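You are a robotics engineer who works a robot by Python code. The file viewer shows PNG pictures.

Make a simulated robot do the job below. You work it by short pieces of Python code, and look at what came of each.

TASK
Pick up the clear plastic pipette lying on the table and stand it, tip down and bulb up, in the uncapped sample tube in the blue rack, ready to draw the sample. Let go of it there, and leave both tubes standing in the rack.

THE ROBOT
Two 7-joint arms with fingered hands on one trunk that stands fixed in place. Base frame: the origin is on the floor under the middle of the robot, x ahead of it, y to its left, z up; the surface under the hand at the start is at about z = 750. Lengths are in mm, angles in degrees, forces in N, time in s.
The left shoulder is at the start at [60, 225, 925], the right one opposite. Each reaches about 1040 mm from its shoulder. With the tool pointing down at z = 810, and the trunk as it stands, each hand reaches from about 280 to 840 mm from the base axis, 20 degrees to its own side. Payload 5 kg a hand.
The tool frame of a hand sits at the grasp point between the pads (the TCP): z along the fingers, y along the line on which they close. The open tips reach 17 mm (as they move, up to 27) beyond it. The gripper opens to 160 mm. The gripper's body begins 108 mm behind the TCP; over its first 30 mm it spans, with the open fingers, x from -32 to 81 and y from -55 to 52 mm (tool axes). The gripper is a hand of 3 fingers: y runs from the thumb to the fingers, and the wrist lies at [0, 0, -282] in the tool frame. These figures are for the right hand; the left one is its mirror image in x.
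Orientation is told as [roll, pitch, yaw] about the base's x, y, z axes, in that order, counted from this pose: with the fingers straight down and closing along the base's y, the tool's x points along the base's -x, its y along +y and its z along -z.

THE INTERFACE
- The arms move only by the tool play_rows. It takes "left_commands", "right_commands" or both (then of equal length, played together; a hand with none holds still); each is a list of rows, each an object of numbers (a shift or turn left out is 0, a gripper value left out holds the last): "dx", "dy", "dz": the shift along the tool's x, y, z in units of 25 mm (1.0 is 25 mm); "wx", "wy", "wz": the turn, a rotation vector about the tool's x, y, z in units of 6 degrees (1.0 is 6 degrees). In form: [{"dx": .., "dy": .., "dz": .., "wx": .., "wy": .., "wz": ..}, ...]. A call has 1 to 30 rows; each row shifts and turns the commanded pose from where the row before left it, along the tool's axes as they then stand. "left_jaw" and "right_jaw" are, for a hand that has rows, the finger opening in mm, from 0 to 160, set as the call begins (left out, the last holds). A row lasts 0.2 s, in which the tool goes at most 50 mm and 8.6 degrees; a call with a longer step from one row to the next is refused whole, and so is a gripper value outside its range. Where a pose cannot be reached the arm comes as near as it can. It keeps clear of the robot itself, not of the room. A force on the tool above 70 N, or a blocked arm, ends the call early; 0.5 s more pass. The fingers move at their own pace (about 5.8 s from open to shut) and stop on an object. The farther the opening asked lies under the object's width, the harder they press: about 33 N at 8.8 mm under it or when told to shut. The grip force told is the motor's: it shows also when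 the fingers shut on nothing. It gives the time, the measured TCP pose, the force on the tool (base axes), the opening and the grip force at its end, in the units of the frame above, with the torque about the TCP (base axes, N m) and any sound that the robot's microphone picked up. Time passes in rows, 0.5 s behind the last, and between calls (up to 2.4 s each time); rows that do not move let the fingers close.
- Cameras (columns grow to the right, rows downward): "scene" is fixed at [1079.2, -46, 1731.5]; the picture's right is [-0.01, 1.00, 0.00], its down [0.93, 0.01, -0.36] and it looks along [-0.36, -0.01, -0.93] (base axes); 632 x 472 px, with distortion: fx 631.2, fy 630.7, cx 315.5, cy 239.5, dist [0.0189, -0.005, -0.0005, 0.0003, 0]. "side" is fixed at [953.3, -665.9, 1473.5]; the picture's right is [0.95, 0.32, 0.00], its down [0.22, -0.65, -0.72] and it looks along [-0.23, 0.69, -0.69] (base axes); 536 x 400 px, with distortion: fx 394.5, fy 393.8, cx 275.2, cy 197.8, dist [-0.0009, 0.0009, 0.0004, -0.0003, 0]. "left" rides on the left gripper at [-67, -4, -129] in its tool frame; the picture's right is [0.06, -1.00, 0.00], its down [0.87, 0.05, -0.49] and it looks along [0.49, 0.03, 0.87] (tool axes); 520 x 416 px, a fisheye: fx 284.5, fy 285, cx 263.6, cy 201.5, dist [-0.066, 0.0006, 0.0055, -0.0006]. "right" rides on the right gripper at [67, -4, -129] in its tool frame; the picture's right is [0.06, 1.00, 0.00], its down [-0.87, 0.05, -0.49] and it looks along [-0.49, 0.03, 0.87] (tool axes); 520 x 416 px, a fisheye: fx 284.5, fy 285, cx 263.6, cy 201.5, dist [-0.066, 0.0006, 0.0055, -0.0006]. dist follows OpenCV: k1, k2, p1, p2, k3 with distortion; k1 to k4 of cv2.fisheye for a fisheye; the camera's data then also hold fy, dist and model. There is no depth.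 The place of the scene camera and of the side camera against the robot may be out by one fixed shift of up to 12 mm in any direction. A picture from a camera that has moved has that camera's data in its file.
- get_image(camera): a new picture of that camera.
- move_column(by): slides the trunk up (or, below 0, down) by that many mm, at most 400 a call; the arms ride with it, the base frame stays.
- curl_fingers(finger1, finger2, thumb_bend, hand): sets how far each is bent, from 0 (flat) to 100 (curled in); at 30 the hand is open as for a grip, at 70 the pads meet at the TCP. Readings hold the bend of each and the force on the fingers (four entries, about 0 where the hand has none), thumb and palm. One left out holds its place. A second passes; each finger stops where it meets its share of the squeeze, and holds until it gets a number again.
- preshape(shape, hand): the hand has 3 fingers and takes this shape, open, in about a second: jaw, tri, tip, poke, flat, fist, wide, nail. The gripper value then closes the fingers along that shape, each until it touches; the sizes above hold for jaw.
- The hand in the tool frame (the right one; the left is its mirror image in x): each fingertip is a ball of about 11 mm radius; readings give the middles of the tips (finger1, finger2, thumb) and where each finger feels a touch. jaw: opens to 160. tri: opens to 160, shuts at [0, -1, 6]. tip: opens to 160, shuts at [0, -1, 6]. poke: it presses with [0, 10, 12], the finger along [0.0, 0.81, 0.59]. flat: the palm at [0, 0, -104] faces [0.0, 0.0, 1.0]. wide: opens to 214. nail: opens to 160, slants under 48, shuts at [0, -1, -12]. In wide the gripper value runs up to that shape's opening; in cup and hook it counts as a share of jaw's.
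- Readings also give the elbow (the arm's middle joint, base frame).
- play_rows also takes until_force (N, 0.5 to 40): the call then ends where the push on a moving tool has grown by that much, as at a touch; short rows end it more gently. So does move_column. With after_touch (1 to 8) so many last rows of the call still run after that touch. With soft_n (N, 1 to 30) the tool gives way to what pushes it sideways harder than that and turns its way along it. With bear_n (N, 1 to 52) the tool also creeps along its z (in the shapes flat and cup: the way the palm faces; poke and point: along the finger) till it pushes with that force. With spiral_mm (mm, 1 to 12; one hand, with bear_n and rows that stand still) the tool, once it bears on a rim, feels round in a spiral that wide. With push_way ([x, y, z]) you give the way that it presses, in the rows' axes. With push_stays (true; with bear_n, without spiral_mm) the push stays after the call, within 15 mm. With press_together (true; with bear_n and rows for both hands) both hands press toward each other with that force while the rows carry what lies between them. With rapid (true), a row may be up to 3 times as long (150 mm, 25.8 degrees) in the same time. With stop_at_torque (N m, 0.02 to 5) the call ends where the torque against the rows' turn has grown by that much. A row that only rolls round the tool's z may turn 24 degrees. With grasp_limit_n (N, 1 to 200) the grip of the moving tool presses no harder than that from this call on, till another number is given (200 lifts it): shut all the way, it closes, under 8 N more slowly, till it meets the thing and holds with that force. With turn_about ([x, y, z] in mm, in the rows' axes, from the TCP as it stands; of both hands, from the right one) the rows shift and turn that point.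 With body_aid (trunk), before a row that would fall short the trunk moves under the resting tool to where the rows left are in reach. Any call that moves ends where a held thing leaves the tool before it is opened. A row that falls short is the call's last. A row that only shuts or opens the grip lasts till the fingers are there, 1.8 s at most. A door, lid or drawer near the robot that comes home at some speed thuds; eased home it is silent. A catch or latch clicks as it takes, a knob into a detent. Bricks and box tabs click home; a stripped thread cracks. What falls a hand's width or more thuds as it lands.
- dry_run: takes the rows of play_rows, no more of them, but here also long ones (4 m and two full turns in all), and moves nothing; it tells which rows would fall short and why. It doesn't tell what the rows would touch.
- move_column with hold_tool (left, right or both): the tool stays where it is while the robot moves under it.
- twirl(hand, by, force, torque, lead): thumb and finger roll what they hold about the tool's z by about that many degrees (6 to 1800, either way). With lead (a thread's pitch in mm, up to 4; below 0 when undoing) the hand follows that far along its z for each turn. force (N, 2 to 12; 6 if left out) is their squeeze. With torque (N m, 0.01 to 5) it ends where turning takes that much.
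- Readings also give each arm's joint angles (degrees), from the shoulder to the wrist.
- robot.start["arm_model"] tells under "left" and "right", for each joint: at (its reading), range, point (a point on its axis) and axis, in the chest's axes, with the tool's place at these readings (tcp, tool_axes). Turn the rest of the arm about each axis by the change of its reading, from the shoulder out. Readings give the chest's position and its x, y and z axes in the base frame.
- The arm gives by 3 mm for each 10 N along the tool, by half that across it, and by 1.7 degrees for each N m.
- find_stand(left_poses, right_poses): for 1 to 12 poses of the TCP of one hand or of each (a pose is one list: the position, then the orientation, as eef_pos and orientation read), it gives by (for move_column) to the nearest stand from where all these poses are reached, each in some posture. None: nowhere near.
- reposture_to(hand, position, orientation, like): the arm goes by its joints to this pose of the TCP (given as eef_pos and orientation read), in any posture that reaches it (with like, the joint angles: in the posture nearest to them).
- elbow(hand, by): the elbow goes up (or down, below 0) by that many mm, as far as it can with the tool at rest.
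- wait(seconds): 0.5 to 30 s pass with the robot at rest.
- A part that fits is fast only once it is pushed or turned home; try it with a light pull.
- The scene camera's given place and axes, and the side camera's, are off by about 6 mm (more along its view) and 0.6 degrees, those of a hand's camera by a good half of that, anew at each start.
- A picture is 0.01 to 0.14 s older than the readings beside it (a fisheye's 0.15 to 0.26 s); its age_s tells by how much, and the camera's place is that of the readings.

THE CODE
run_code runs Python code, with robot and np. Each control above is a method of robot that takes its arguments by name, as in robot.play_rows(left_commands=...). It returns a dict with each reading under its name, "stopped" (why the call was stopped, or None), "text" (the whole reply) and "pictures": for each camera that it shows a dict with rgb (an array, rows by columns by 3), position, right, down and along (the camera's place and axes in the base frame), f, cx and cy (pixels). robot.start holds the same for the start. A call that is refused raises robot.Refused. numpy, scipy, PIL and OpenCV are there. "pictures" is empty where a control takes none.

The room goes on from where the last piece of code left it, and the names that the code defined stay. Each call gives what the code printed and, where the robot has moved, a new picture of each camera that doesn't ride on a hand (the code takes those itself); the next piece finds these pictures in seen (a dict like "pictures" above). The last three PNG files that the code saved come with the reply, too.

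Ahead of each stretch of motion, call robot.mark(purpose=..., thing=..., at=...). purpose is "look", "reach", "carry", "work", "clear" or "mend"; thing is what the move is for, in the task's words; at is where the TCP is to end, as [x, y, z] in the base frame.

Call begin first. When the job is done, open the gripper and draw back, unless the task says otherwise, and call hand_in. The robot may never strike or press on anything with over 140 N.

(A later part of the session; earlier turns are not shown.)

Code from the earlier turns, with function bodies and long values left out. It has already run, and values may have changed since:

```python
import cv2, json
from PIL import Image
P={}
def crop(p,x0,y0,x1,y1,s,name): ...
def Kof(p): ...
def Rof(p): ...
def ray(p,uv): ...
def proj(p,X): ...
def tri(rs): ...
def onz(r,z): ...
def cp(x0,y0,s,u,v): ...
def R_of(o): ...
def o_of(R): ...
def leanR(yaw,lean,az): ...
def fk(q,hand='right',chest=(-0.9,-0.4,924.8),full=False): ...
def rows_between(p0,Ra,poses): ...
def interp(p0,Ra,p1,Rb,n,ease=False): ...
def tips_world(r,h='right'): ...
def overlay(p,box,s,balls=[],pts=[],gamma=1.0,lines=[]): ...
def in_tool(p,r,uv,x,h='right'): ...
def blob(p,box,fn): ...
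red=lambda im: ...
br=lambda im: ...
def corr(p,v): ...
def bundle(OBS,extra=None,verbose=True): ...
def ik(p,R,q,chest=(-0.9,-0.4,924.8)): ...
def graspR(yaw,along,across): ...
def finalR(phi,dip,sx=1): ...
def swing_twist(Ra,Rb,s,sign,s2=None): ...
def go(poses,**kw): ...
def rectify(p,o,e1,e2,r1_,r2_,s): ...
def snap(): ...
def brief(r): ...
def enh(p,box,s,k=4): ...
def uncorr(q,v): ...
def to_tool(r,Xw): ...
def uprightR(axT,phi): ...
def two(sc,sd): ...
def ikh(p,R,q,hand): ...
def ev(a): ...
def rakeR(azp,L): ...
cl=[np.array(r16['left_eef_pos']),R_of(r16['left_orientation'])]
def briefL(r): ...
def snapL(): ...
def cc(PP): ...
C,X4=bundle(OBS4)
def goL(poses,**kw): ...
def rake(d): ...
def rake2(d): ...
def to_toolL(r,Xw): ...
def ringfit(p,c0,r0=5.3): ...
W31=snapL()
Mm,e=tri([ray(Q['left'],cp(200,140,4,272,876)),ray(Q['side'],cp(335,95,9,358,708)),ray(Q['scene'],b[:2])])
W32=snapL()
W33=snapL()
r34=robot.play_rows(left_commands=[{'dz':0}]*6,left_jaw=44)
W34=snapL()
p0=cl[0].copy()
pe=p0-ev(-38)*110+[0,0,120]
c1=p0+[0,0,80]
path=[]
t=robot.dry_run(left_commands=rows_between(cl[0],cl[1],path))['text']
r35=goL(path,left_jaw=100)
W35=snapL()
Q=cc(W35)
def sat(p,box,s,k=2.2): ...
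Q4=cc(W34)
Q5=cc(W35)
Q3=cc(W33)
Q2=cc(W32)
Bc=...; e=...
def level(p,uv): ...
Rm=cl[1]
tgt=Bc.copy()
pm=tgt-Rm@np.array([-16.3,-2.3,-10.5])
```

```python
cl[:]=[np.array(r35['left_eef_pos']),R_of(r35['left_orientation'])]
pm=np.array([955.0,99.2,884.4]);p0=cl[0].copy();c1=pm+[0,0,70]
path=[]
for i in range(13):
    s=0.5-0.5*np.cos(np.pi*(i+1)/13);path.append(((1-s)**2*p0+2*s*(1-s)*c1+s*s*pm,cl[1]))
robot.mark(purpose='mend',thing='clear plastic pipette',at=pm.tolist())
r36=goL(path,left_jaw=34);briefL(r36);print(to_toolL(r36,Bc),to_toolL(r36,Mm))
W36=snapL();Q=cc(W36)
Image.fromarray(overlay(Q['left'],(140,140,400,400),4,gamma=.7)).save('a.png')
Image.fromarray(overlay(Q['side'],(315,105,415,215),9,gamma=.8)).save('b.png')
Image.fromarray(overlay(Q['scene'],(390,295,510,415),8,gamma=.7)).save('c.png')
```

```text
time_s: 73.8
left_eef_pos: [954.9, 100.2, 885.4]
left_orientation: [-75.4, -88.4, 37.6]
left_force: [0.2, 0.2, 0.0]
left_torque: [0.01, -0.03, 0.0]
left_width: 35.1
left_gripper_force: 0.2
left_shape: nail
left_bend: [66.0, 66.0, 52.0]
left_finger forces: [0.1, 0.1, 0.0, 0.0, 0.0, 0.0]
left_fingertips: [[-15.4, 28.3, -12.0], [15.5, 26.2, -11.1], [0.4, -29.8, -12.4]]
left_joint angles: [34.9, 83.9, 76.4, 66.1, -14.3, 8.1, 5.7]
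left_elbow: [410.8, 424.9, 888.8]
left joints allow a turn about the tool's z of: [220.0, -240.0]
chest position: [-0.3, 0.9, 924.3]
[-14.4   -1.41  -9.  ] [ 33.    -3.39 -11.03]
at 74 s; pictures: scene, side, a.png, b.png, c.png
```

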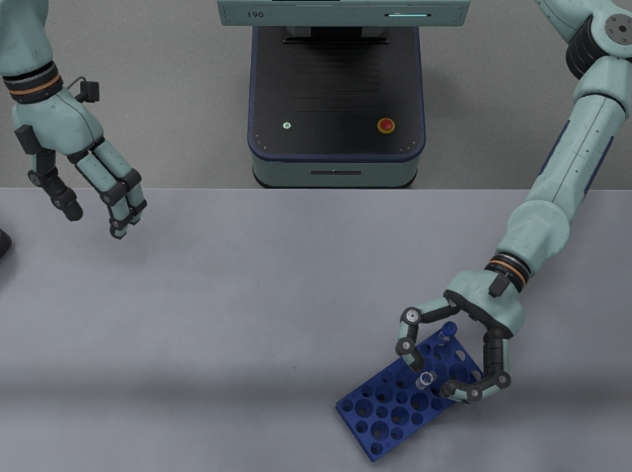

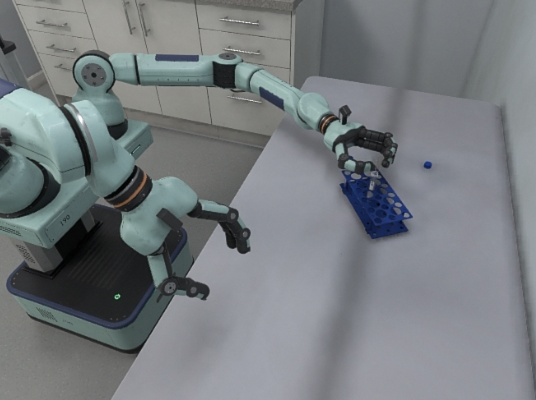

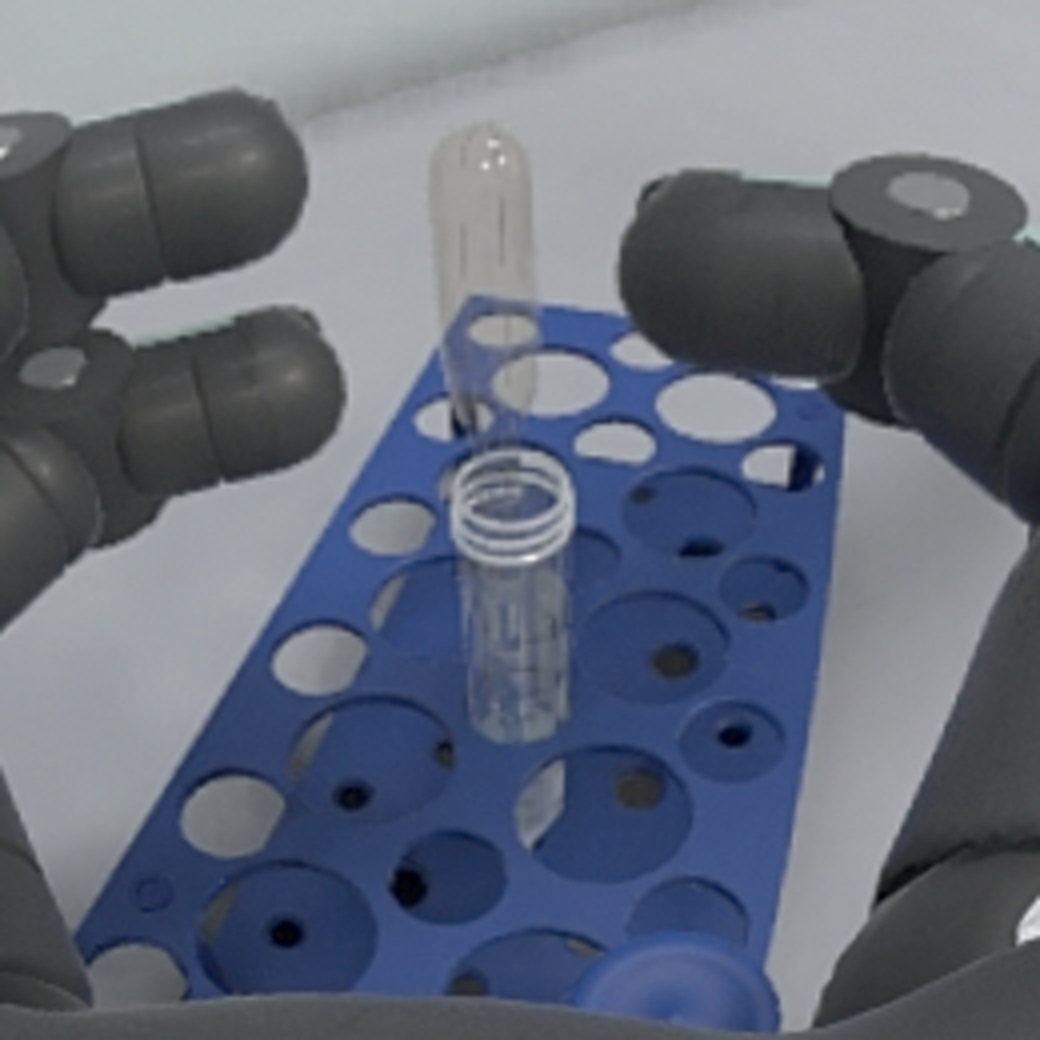

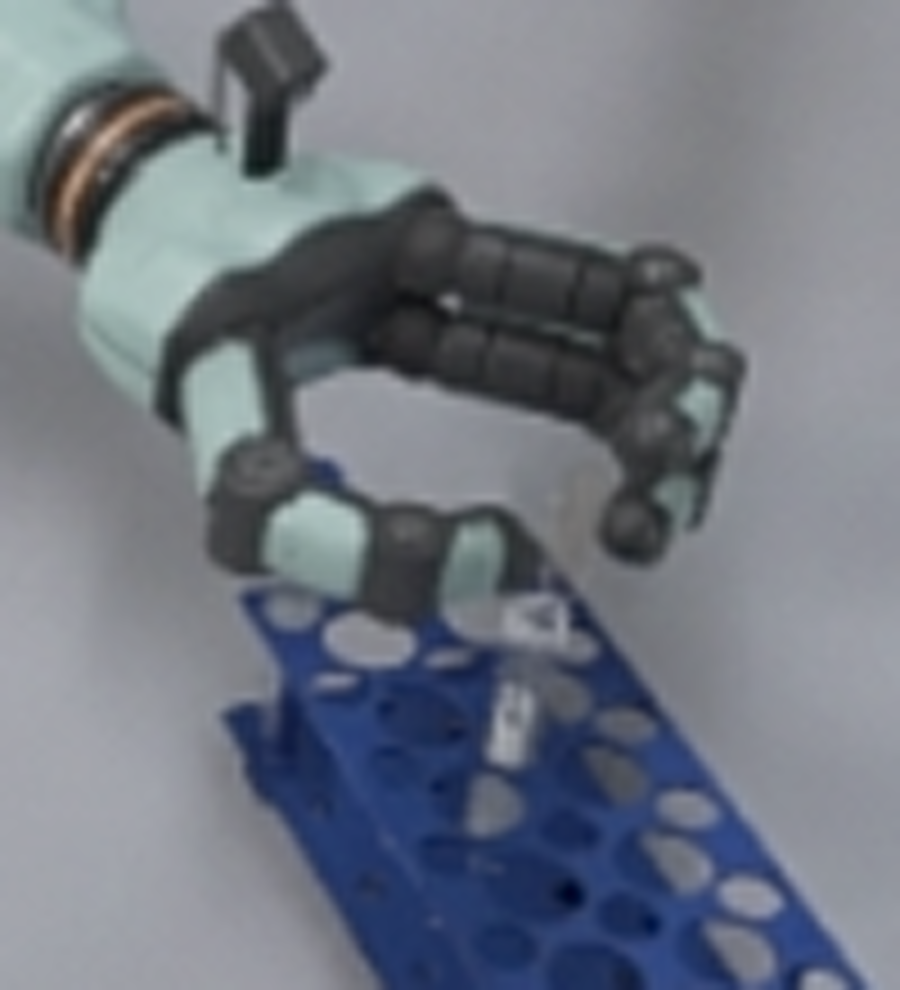

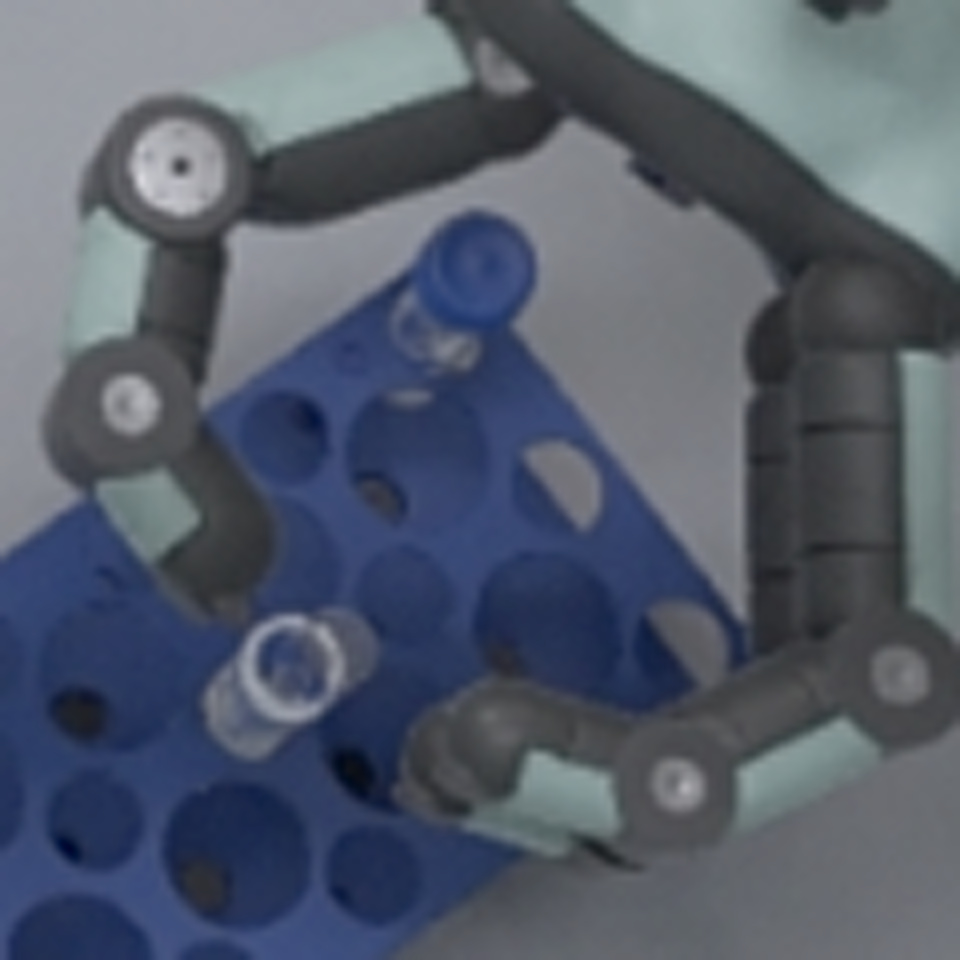

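```python
pn=cl[0]+cl[1]@np.array([1.0,-0.5,1.2])
r37=goL([(pn,cl[1])]*10,left_jaw=0,grasp_limit_n=10);briefL(r37);print(to_toolL(r37,Mm))
W37=snapL();Q=cc(W37)
Image.fromarray(overlay(Q['left'],(170,140,370,400),4,gamma=.7)).save('a.png')
Image.fromarray(np.hstack([sat(W['left'],(240,245,295,360),8) for W in (W33,W36,W37)])).save('b.png')
Image.fromarray(overlay(Q['scene'],(390,295,510,415),8,gamma=.7)).save('c.png')
```

```text
time_s: 76.3
left_eef_pos: [956.5, 98.8, 884.4]
left_orientation: [-75.4, -88.3, 37.3]
left_force: [-0.3, 0.9, 0.0]
left_mean force: [0.04, -0.08, 0.1]
left_torque: [0.04, -0.01, 0.02]
left_width: 0.2
left_gripper_force: 10.2
left_shape: nail
left_bend: [75.0, 75.0, 60.0]
left_finger forces: [3.2, 4.2, 0.1, 0.1, 7.3, 0.1]
left_fingertips: [[-15.2, 7.9, -12.4], [15.3, 8.0, -12.1], [-0.3, -15.1, -13.2]]
left_touch: [[-14.3, -1.6, -11.3], [14.5, 0.4, -12.0], [-1.0, -5.9, -10.5]]
left_joint angles: [34.8, 83.9, 76.4, 66.1, -14.3, 8.0, 5.7]
left_elbow: [410.8, 424.9, 888.8]
left joints allow a turn about the tool's z of: [220.0, -240.0]
chest position: [-0.4, 0.9, 924.3]
[ 32.03  -3.31 -13.13]
at 76 s; pictures: scene, side, a.png, b.png, c.png
```

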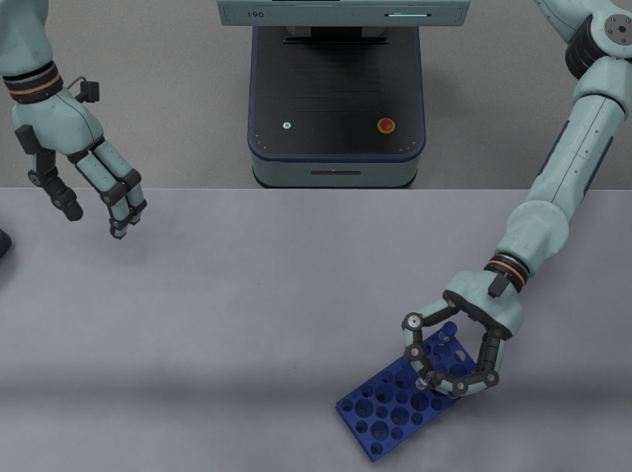

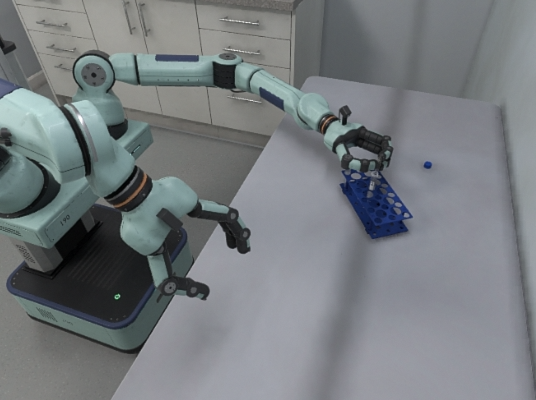

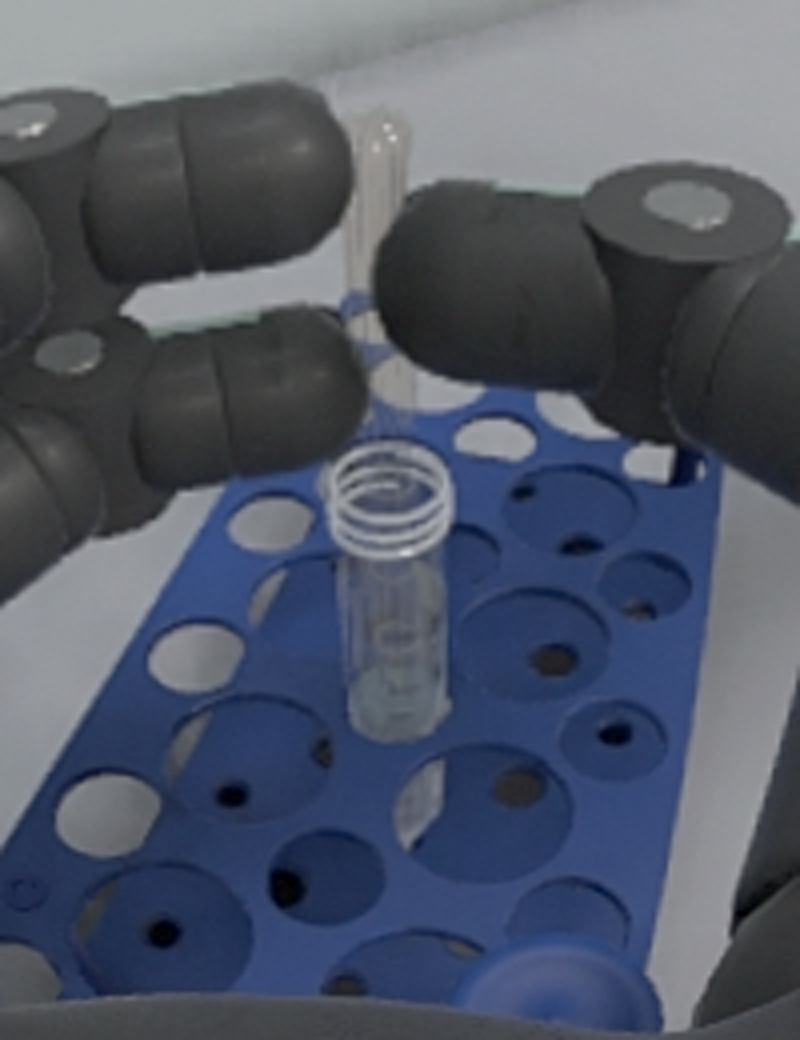

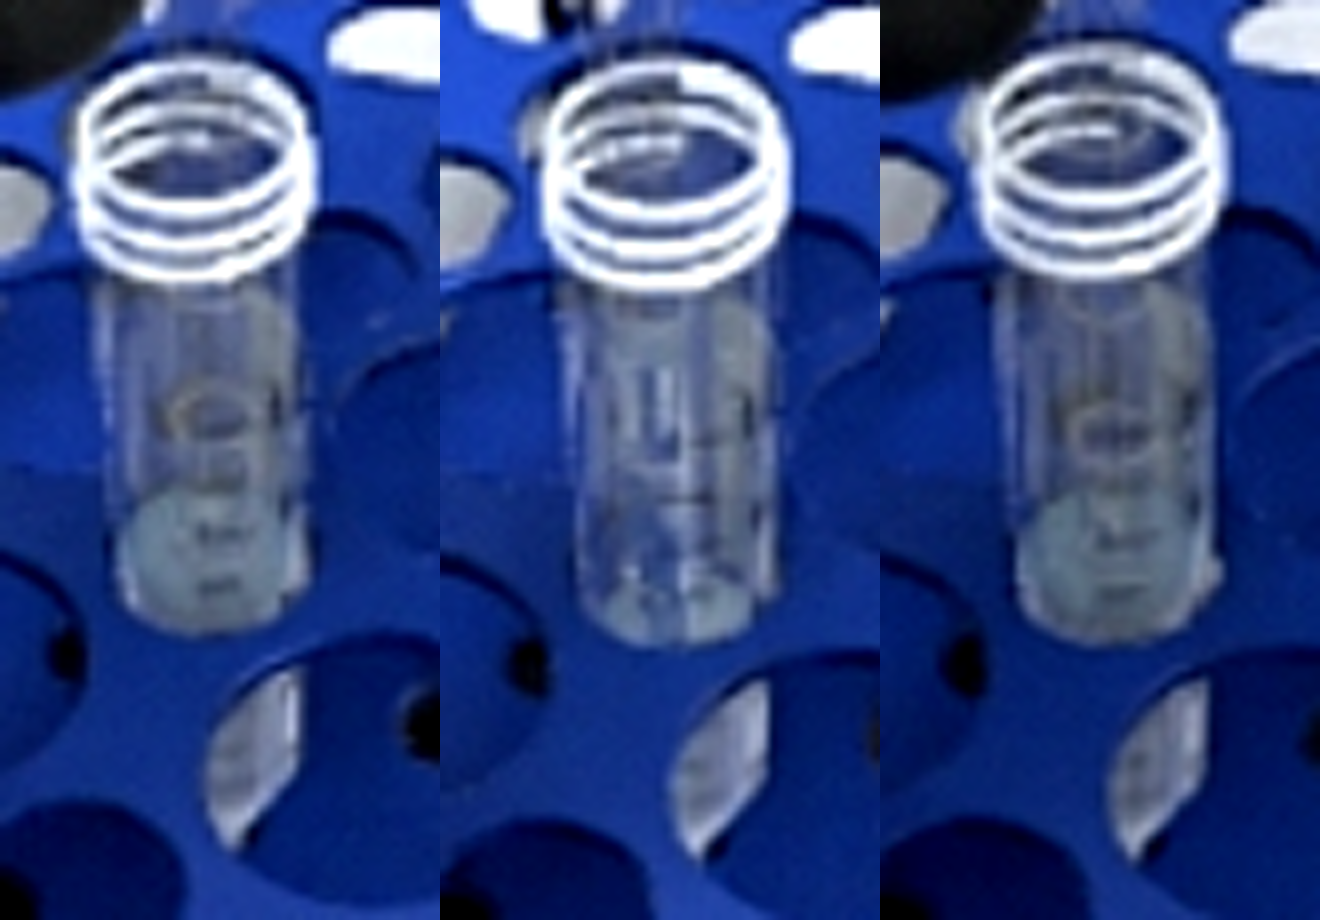

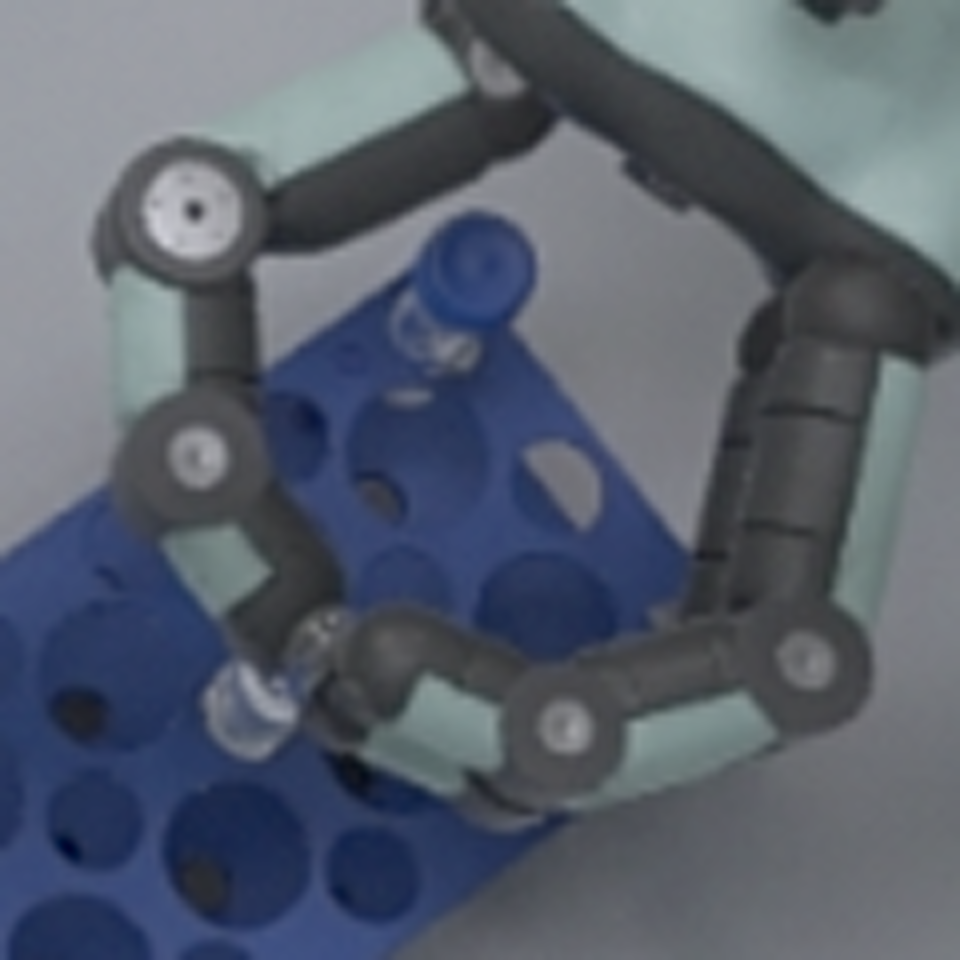

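```python
p0=cl[0].copy();pDown=p0.copy()
robot.mark(purpose='mend',thing='clear plastic pipette',at=(p0+[0,0,50]).tolist())
r38=goL(interp(p0,cl[1],p0+[0,0,50],cl[1],8,ease=True));briefL(r38)
W38=snapL()
if not r38['stopped']:
    r39=goL([(cl[0],cl[1])]*7,grasp_limit_n=1.5);briefL(r39)
W39=snapL();Q=cc(W39)
Image.fromarray(np.hstack([overlay(W['left'],(200,140,340,400),4,gamma=.7) for W in (W38,W39)])).save('a.png')
Image.fromarray(overlay(Q['side'],(335,95,415,215),9,gamma=.8)).save('b.png')
Image.fromarray(overlay(Q['scene'],(400,340,480,420),12,gamma=.7)).save('c.png')
```

```text
time_s: 78.4
left_eef_pos: [955.7, 99.1, 935.1]
left_orientation: [-75.7, -88.3, 37.9]
left_force: [0.4, -0.2, 0.0]
left_torque: [0.02, 0.02, -0.01]
left_width: 0.0
left_gripper_force: 9.5
left_shape: nail
left_bend: [75.0, 75.0, 60.0]
left_finger forces: [4.0, 4.2, 0.1, 0.0, 8.3, 0.0]
left_fingertips: [[-15.2, 7.9, -12.4], [15.3, 8.0, -12.1], [-0.6, -14.5, -13.3]]
left_touch: [[-15.1, -0.3, -10.4], [14.0, 0.1, -12.3], [-0.9, -4.8, -9.9]]
left_joint angles: [33.1, 77.8, 73.8, 66.4, -11.3, 7.6, 9.7]
left_elbow: [411.7, 424.5, 934.6]
left joints allow a turn about the tool's z of: [230.0, -230.0]
chest position: [-0.3, 0.9, 924.3]
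time_s: 79.8
left_eef_pos: [955.7, 99.1, 935.1]
left_orientation: [-75.7, -88.2, 37.8]
left_force: [0.3, 0.0, 0.6]
left_mean force: [-0.02, -0.01, 0.0]
left_torque: [0.0, 0.02, 0.02]
left_width: 0.8
left_gripper_force: 1.4
left_shape: nail
left_bend: [75.0, 75.0, 59.0]
left_finger forces: [1.3, 1.7, 0.0, 0.0, 3.0, 0.0]
left_fingertips: [[-15.2, 8.9, -11.9], [15.0, 9.2, -12.5], [0.1, -15.3, -11.9]]
left_touch: [[-14.8, 0.1, -7.6], [13.8, 0.0, -10.4], [0.2, -5.9, -9.3]]
left_joint angles: [33.1, 77.8, 73.8, 66.4, -11.3, 7.6, 9.7]
left_elbow: [408.5, 423.6, 932.2]
left joints allow a turn about the tool's z of: [230.0, -230.0]
chest position: [-0.4, 0.9, 924.3]
at 80 s; pictures: scene, side, a.png, b.png, c.png
```

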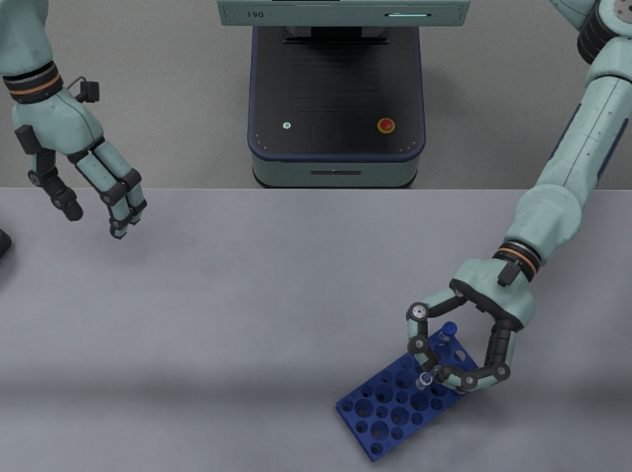

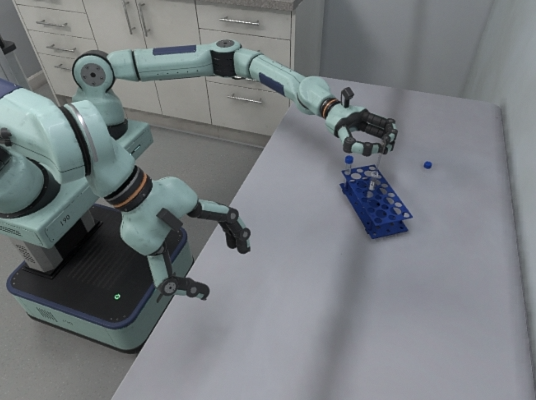

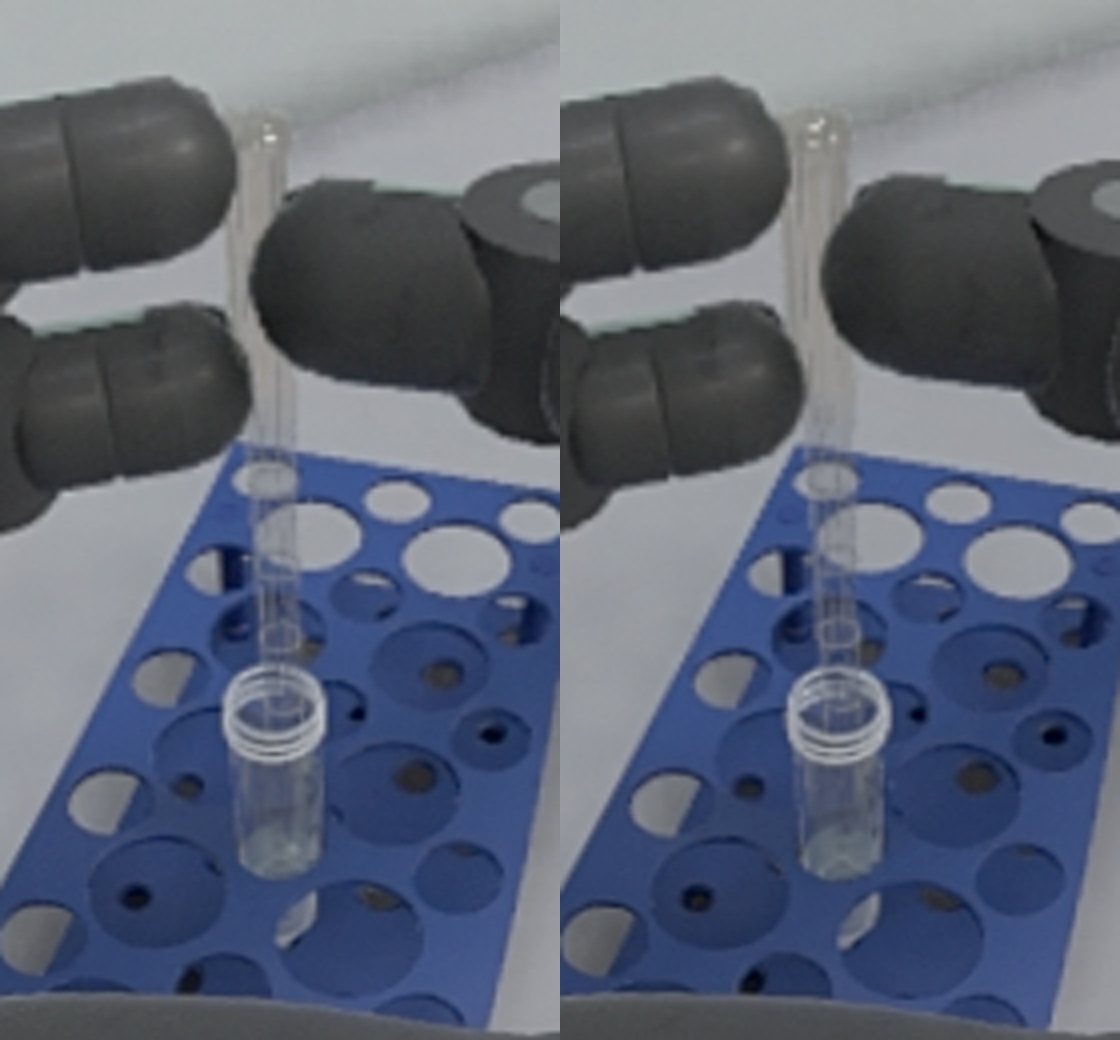

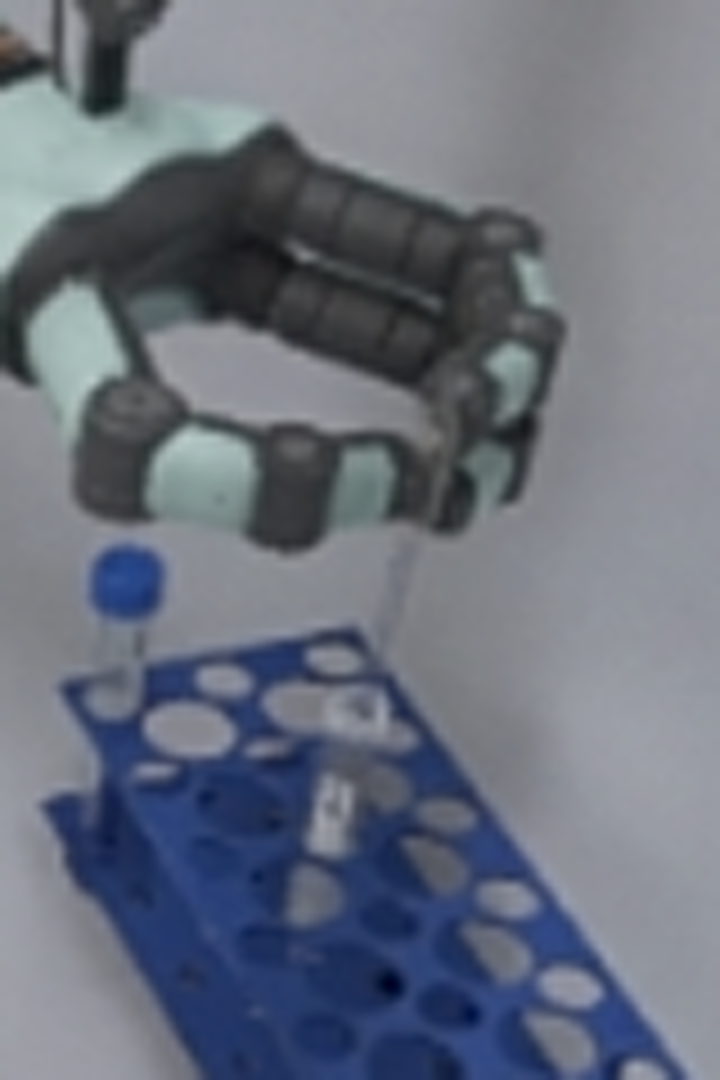

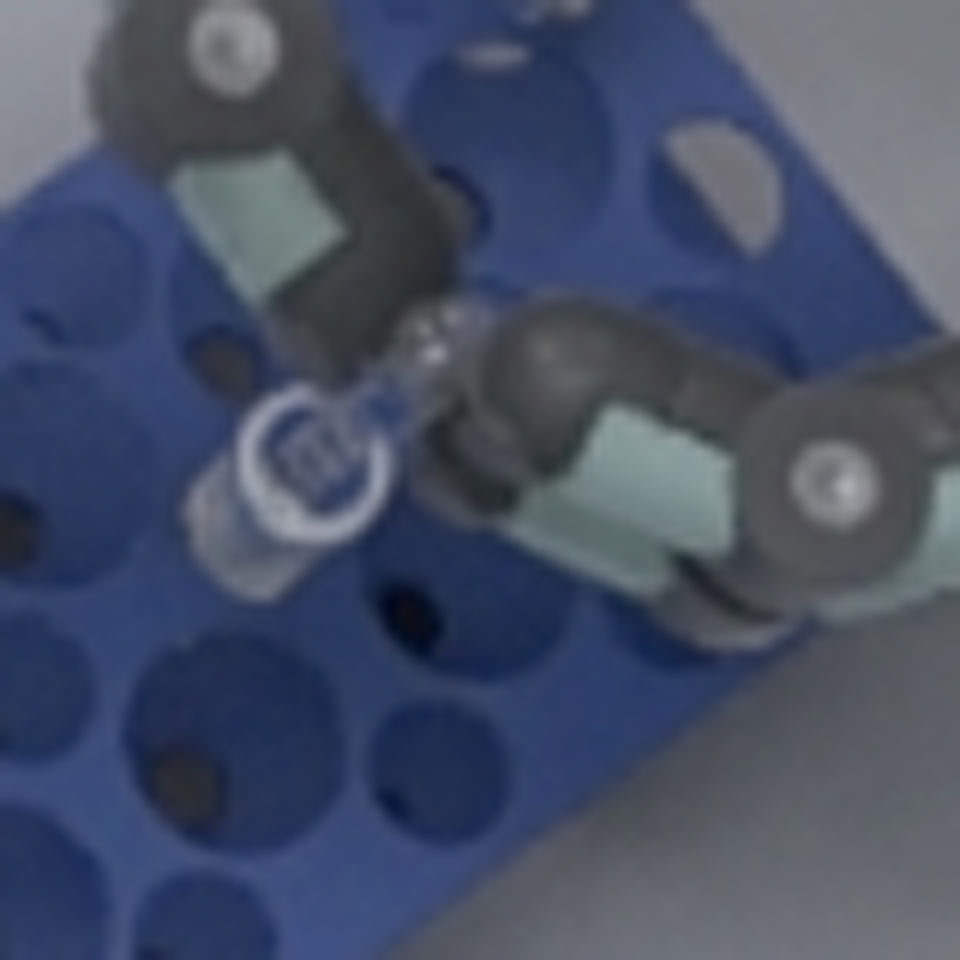

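```python
r40=goL([(cl[0],cl[1])]*5,left_jaw=7.7);briefL(r40)
W40=snapL();Q=cc(W40)
Image.fromarray(np.hstack([overlay(W['left'],(200,140,340,400),4,gamma=.7) for W in (W39,W40)])).save('a.png')
Image.fromarray(overlay(Q['scene'],(400,340,480,420),12,gamma=.7)).save('c.png')
```

```text
time_s: 81.6
left_eef_pos: [955.7, 99.1, 935.1]
left_orientation: [-75.7, -88.2, 37.8]
left_force: [0.3, 0.4, 0.4]
left_mean force: [-0.15, 0.1, -0.15]
left_torque: [-0.05, 0.01, -0.01]
left_width: 7.5
left_gripper_force: 0.0
left_shape: nail
left_bend: [73.0, 73.0, 59.0]
left_finger forces: [0.0, 0.0, 0.0, 0.1, 0.1, 0.0]
left_fingertips: [[-14.8, 14.1, -11.0], [14.7, 14.1, -12.4], [0.4, -16.0, -12.4]]
left_joint angles: [33.1, 77.8, 73.8, 66.4, -11.3, 7.6, 9.7]
left_elbow: [408.5, 423.6, 932.2]
left joints allow a turn about the tool's z of: [230.0, -230.0]
chest position: [-0.4, 0.9, 924.3]
at 82 s; pictures: scene, side, a.png, c.png
```

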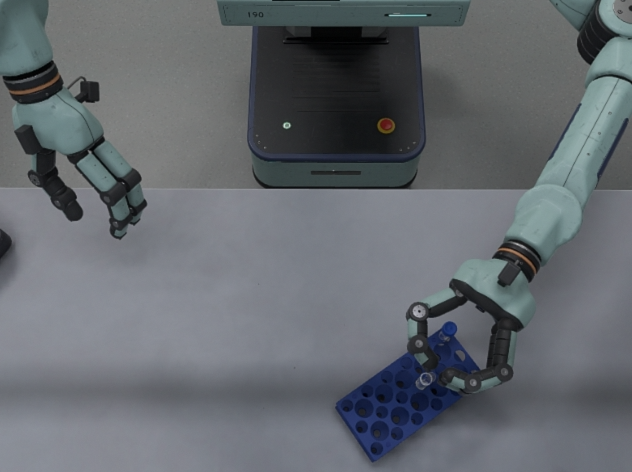

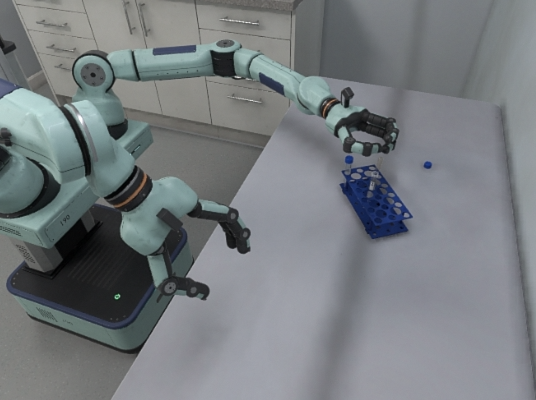

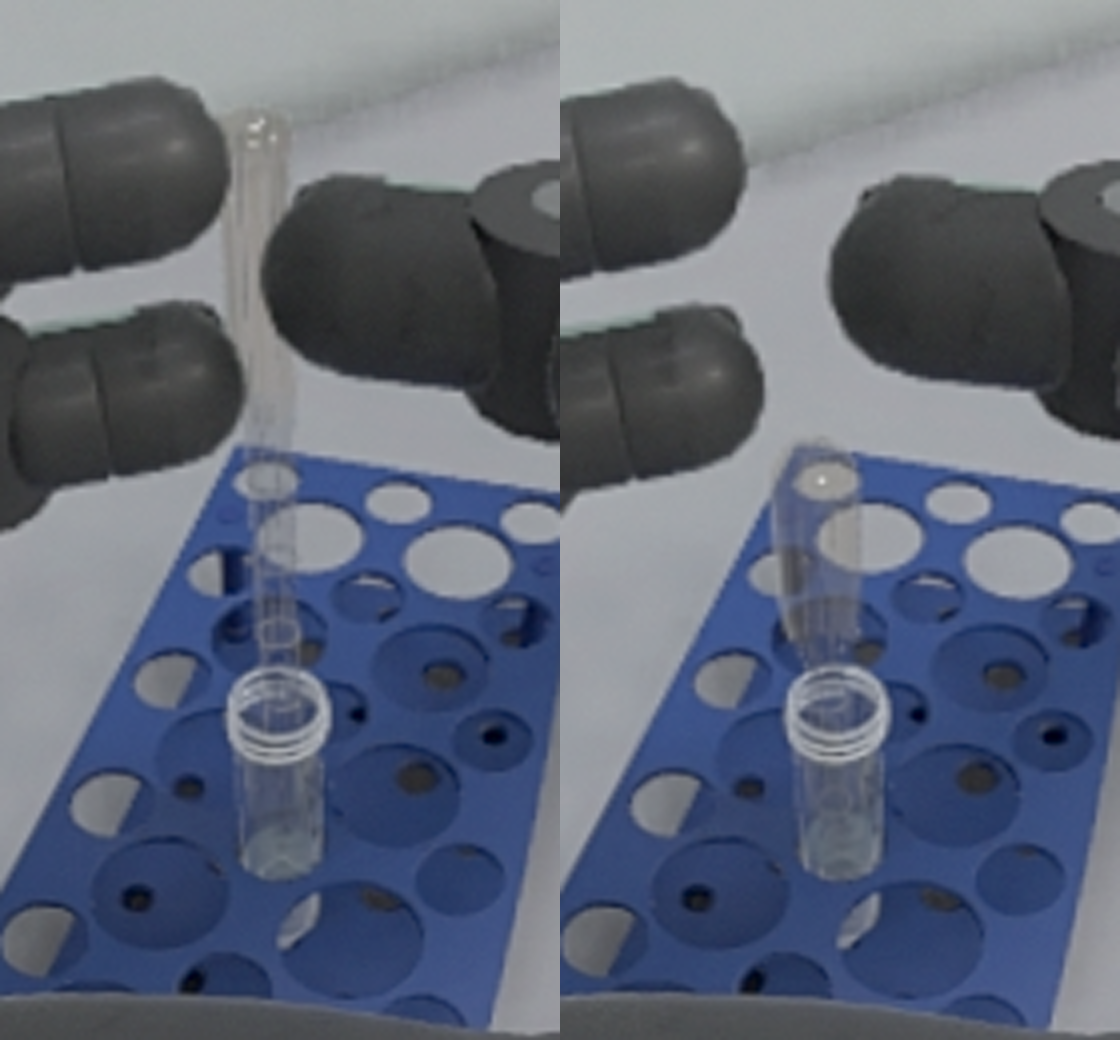

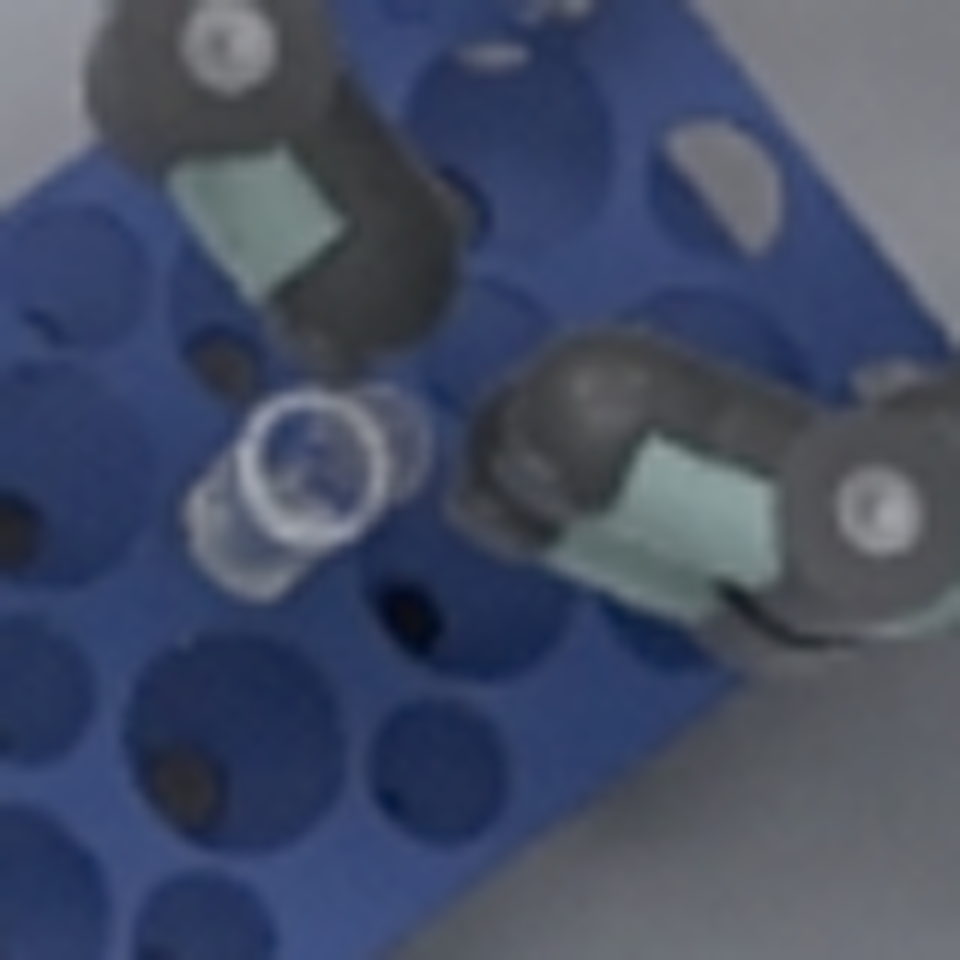

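```python
p0=cl[0].copy();c1=p0+[0,0,45]
path=[]
for i in range(11):
    s=0.5-0.5*np.cos(np.pi*(i+1)/11);path.append(((1-s)**2*p0+2*s*(1-s)*c1+s*s*pe,cl[1]))
robot.mark(purpose='clear',thing='clear plastic pipette',at=pe.tolist())
r41=goL(path,left_jaw=80);briefL(r41)
W41=snapL();Q=cc(W41)
Image.fromarray(np.hstack([sat(W['left'],(235,225,305,345),8,1.7) for W in (W35,W41)])).save('a.png')
Image.fromarray(np.hstack([sat(W['left'],(248,300,292,366),12) for W in (W39,W40)])).save('b.png')
Image.fromarray(np.hstack([overlay(p,(325,135,445,250),5,gamma=.8) for p in (P['side'],Q['side'])])).save('c.png')
print(ringfit(P['scene'],(425.5,377.3)),ringfit(Q['scene'],(426,378)))
```

```text
time_s: 84.2
left_eef_pos: [867.1, 169.3, 1009.6]
left_orientation: [-75.0, -88.3, 37.1]
left_force: [0.2, -0.1, 1.1]
left_torque: [-0.03, 0.0, -0.03]
left_width: 79.4
left_gripper_force: 0.0
left_shape: nail
left_bend: [50.0, 50.0, 50.0]
left_finger forces: [0.0, 0.0, 0.1, 0.0, 0.1, 0.0]
left_fingertips: [[-15.1, 50.3, 6.7], [15.2, 50.5, 7.3], [0.1, -51.1, 4.5]]
left_joint angles: [47.8, 63.5, 76.3, 86.9, -5.3, 3.8, 16.1]
left_elbow: [331.2, 512.4, 1002.9]
left joints allow a turn about the tool's z of: [250.0, -240.0]
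chest position: [-0.4, 0.9, 924.3]
[425.43 377.35   5.59] [425.65 378.39   5.6 ]
at 84 s; pictures: scene, side, a.png, b.png, c.png
```

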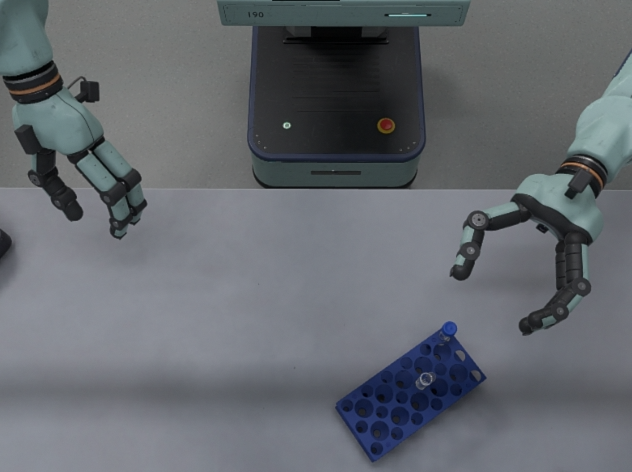

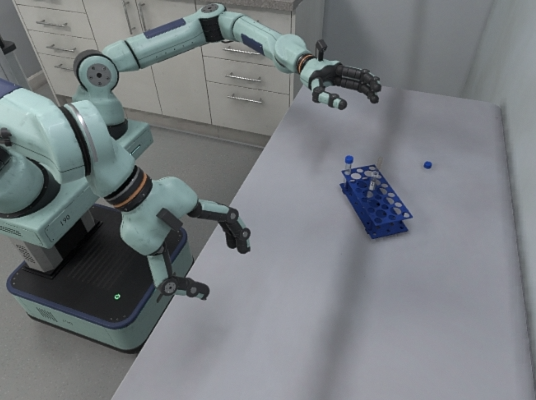

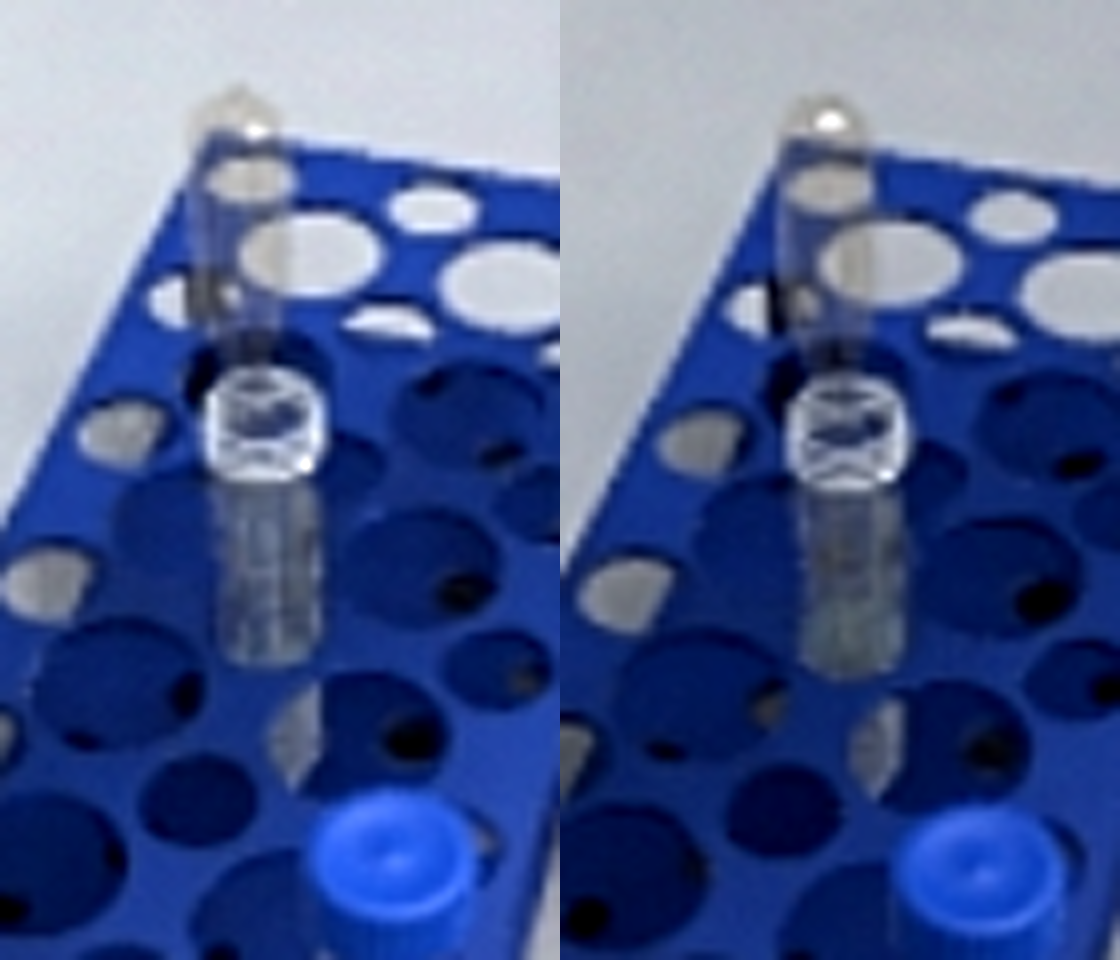

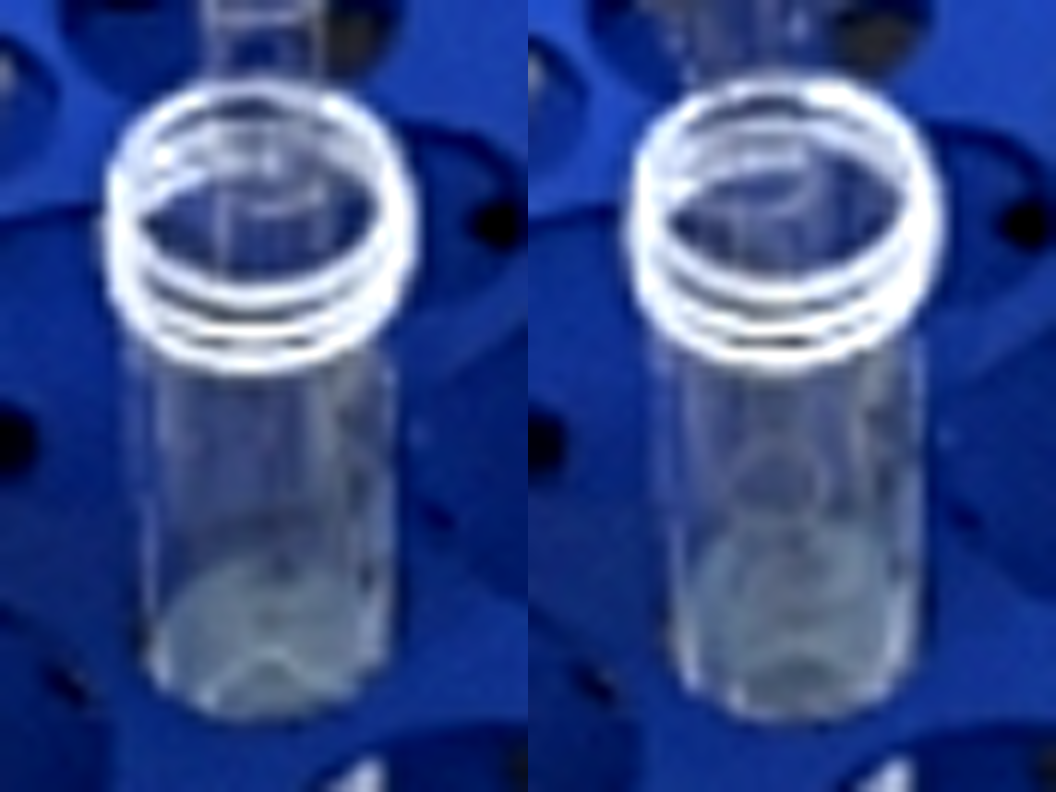

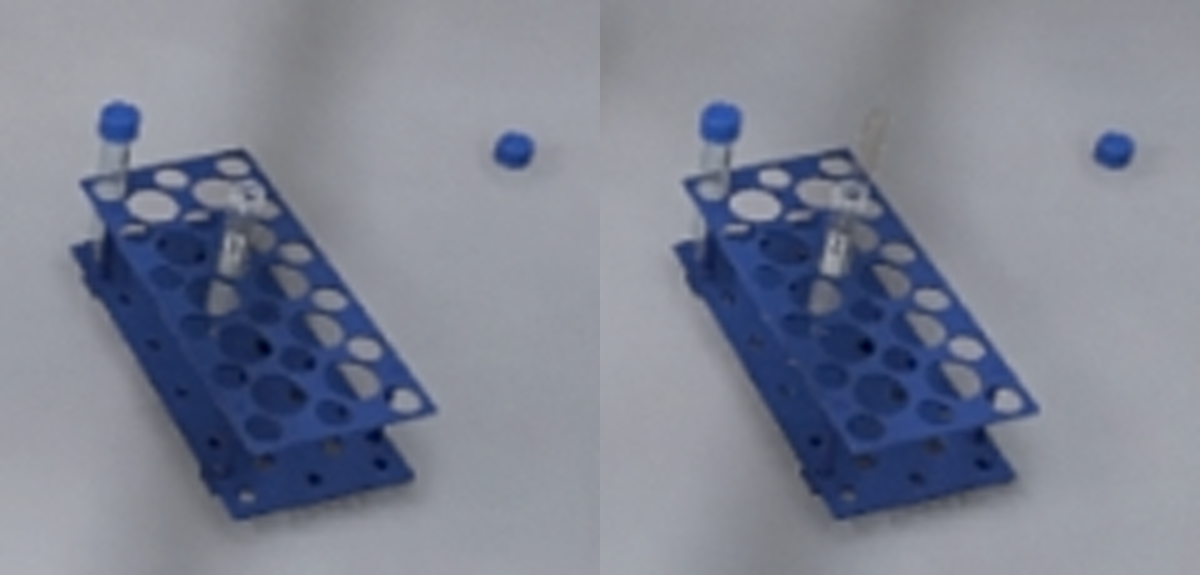

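Request:
hand_in()

```text
Handed in.
```

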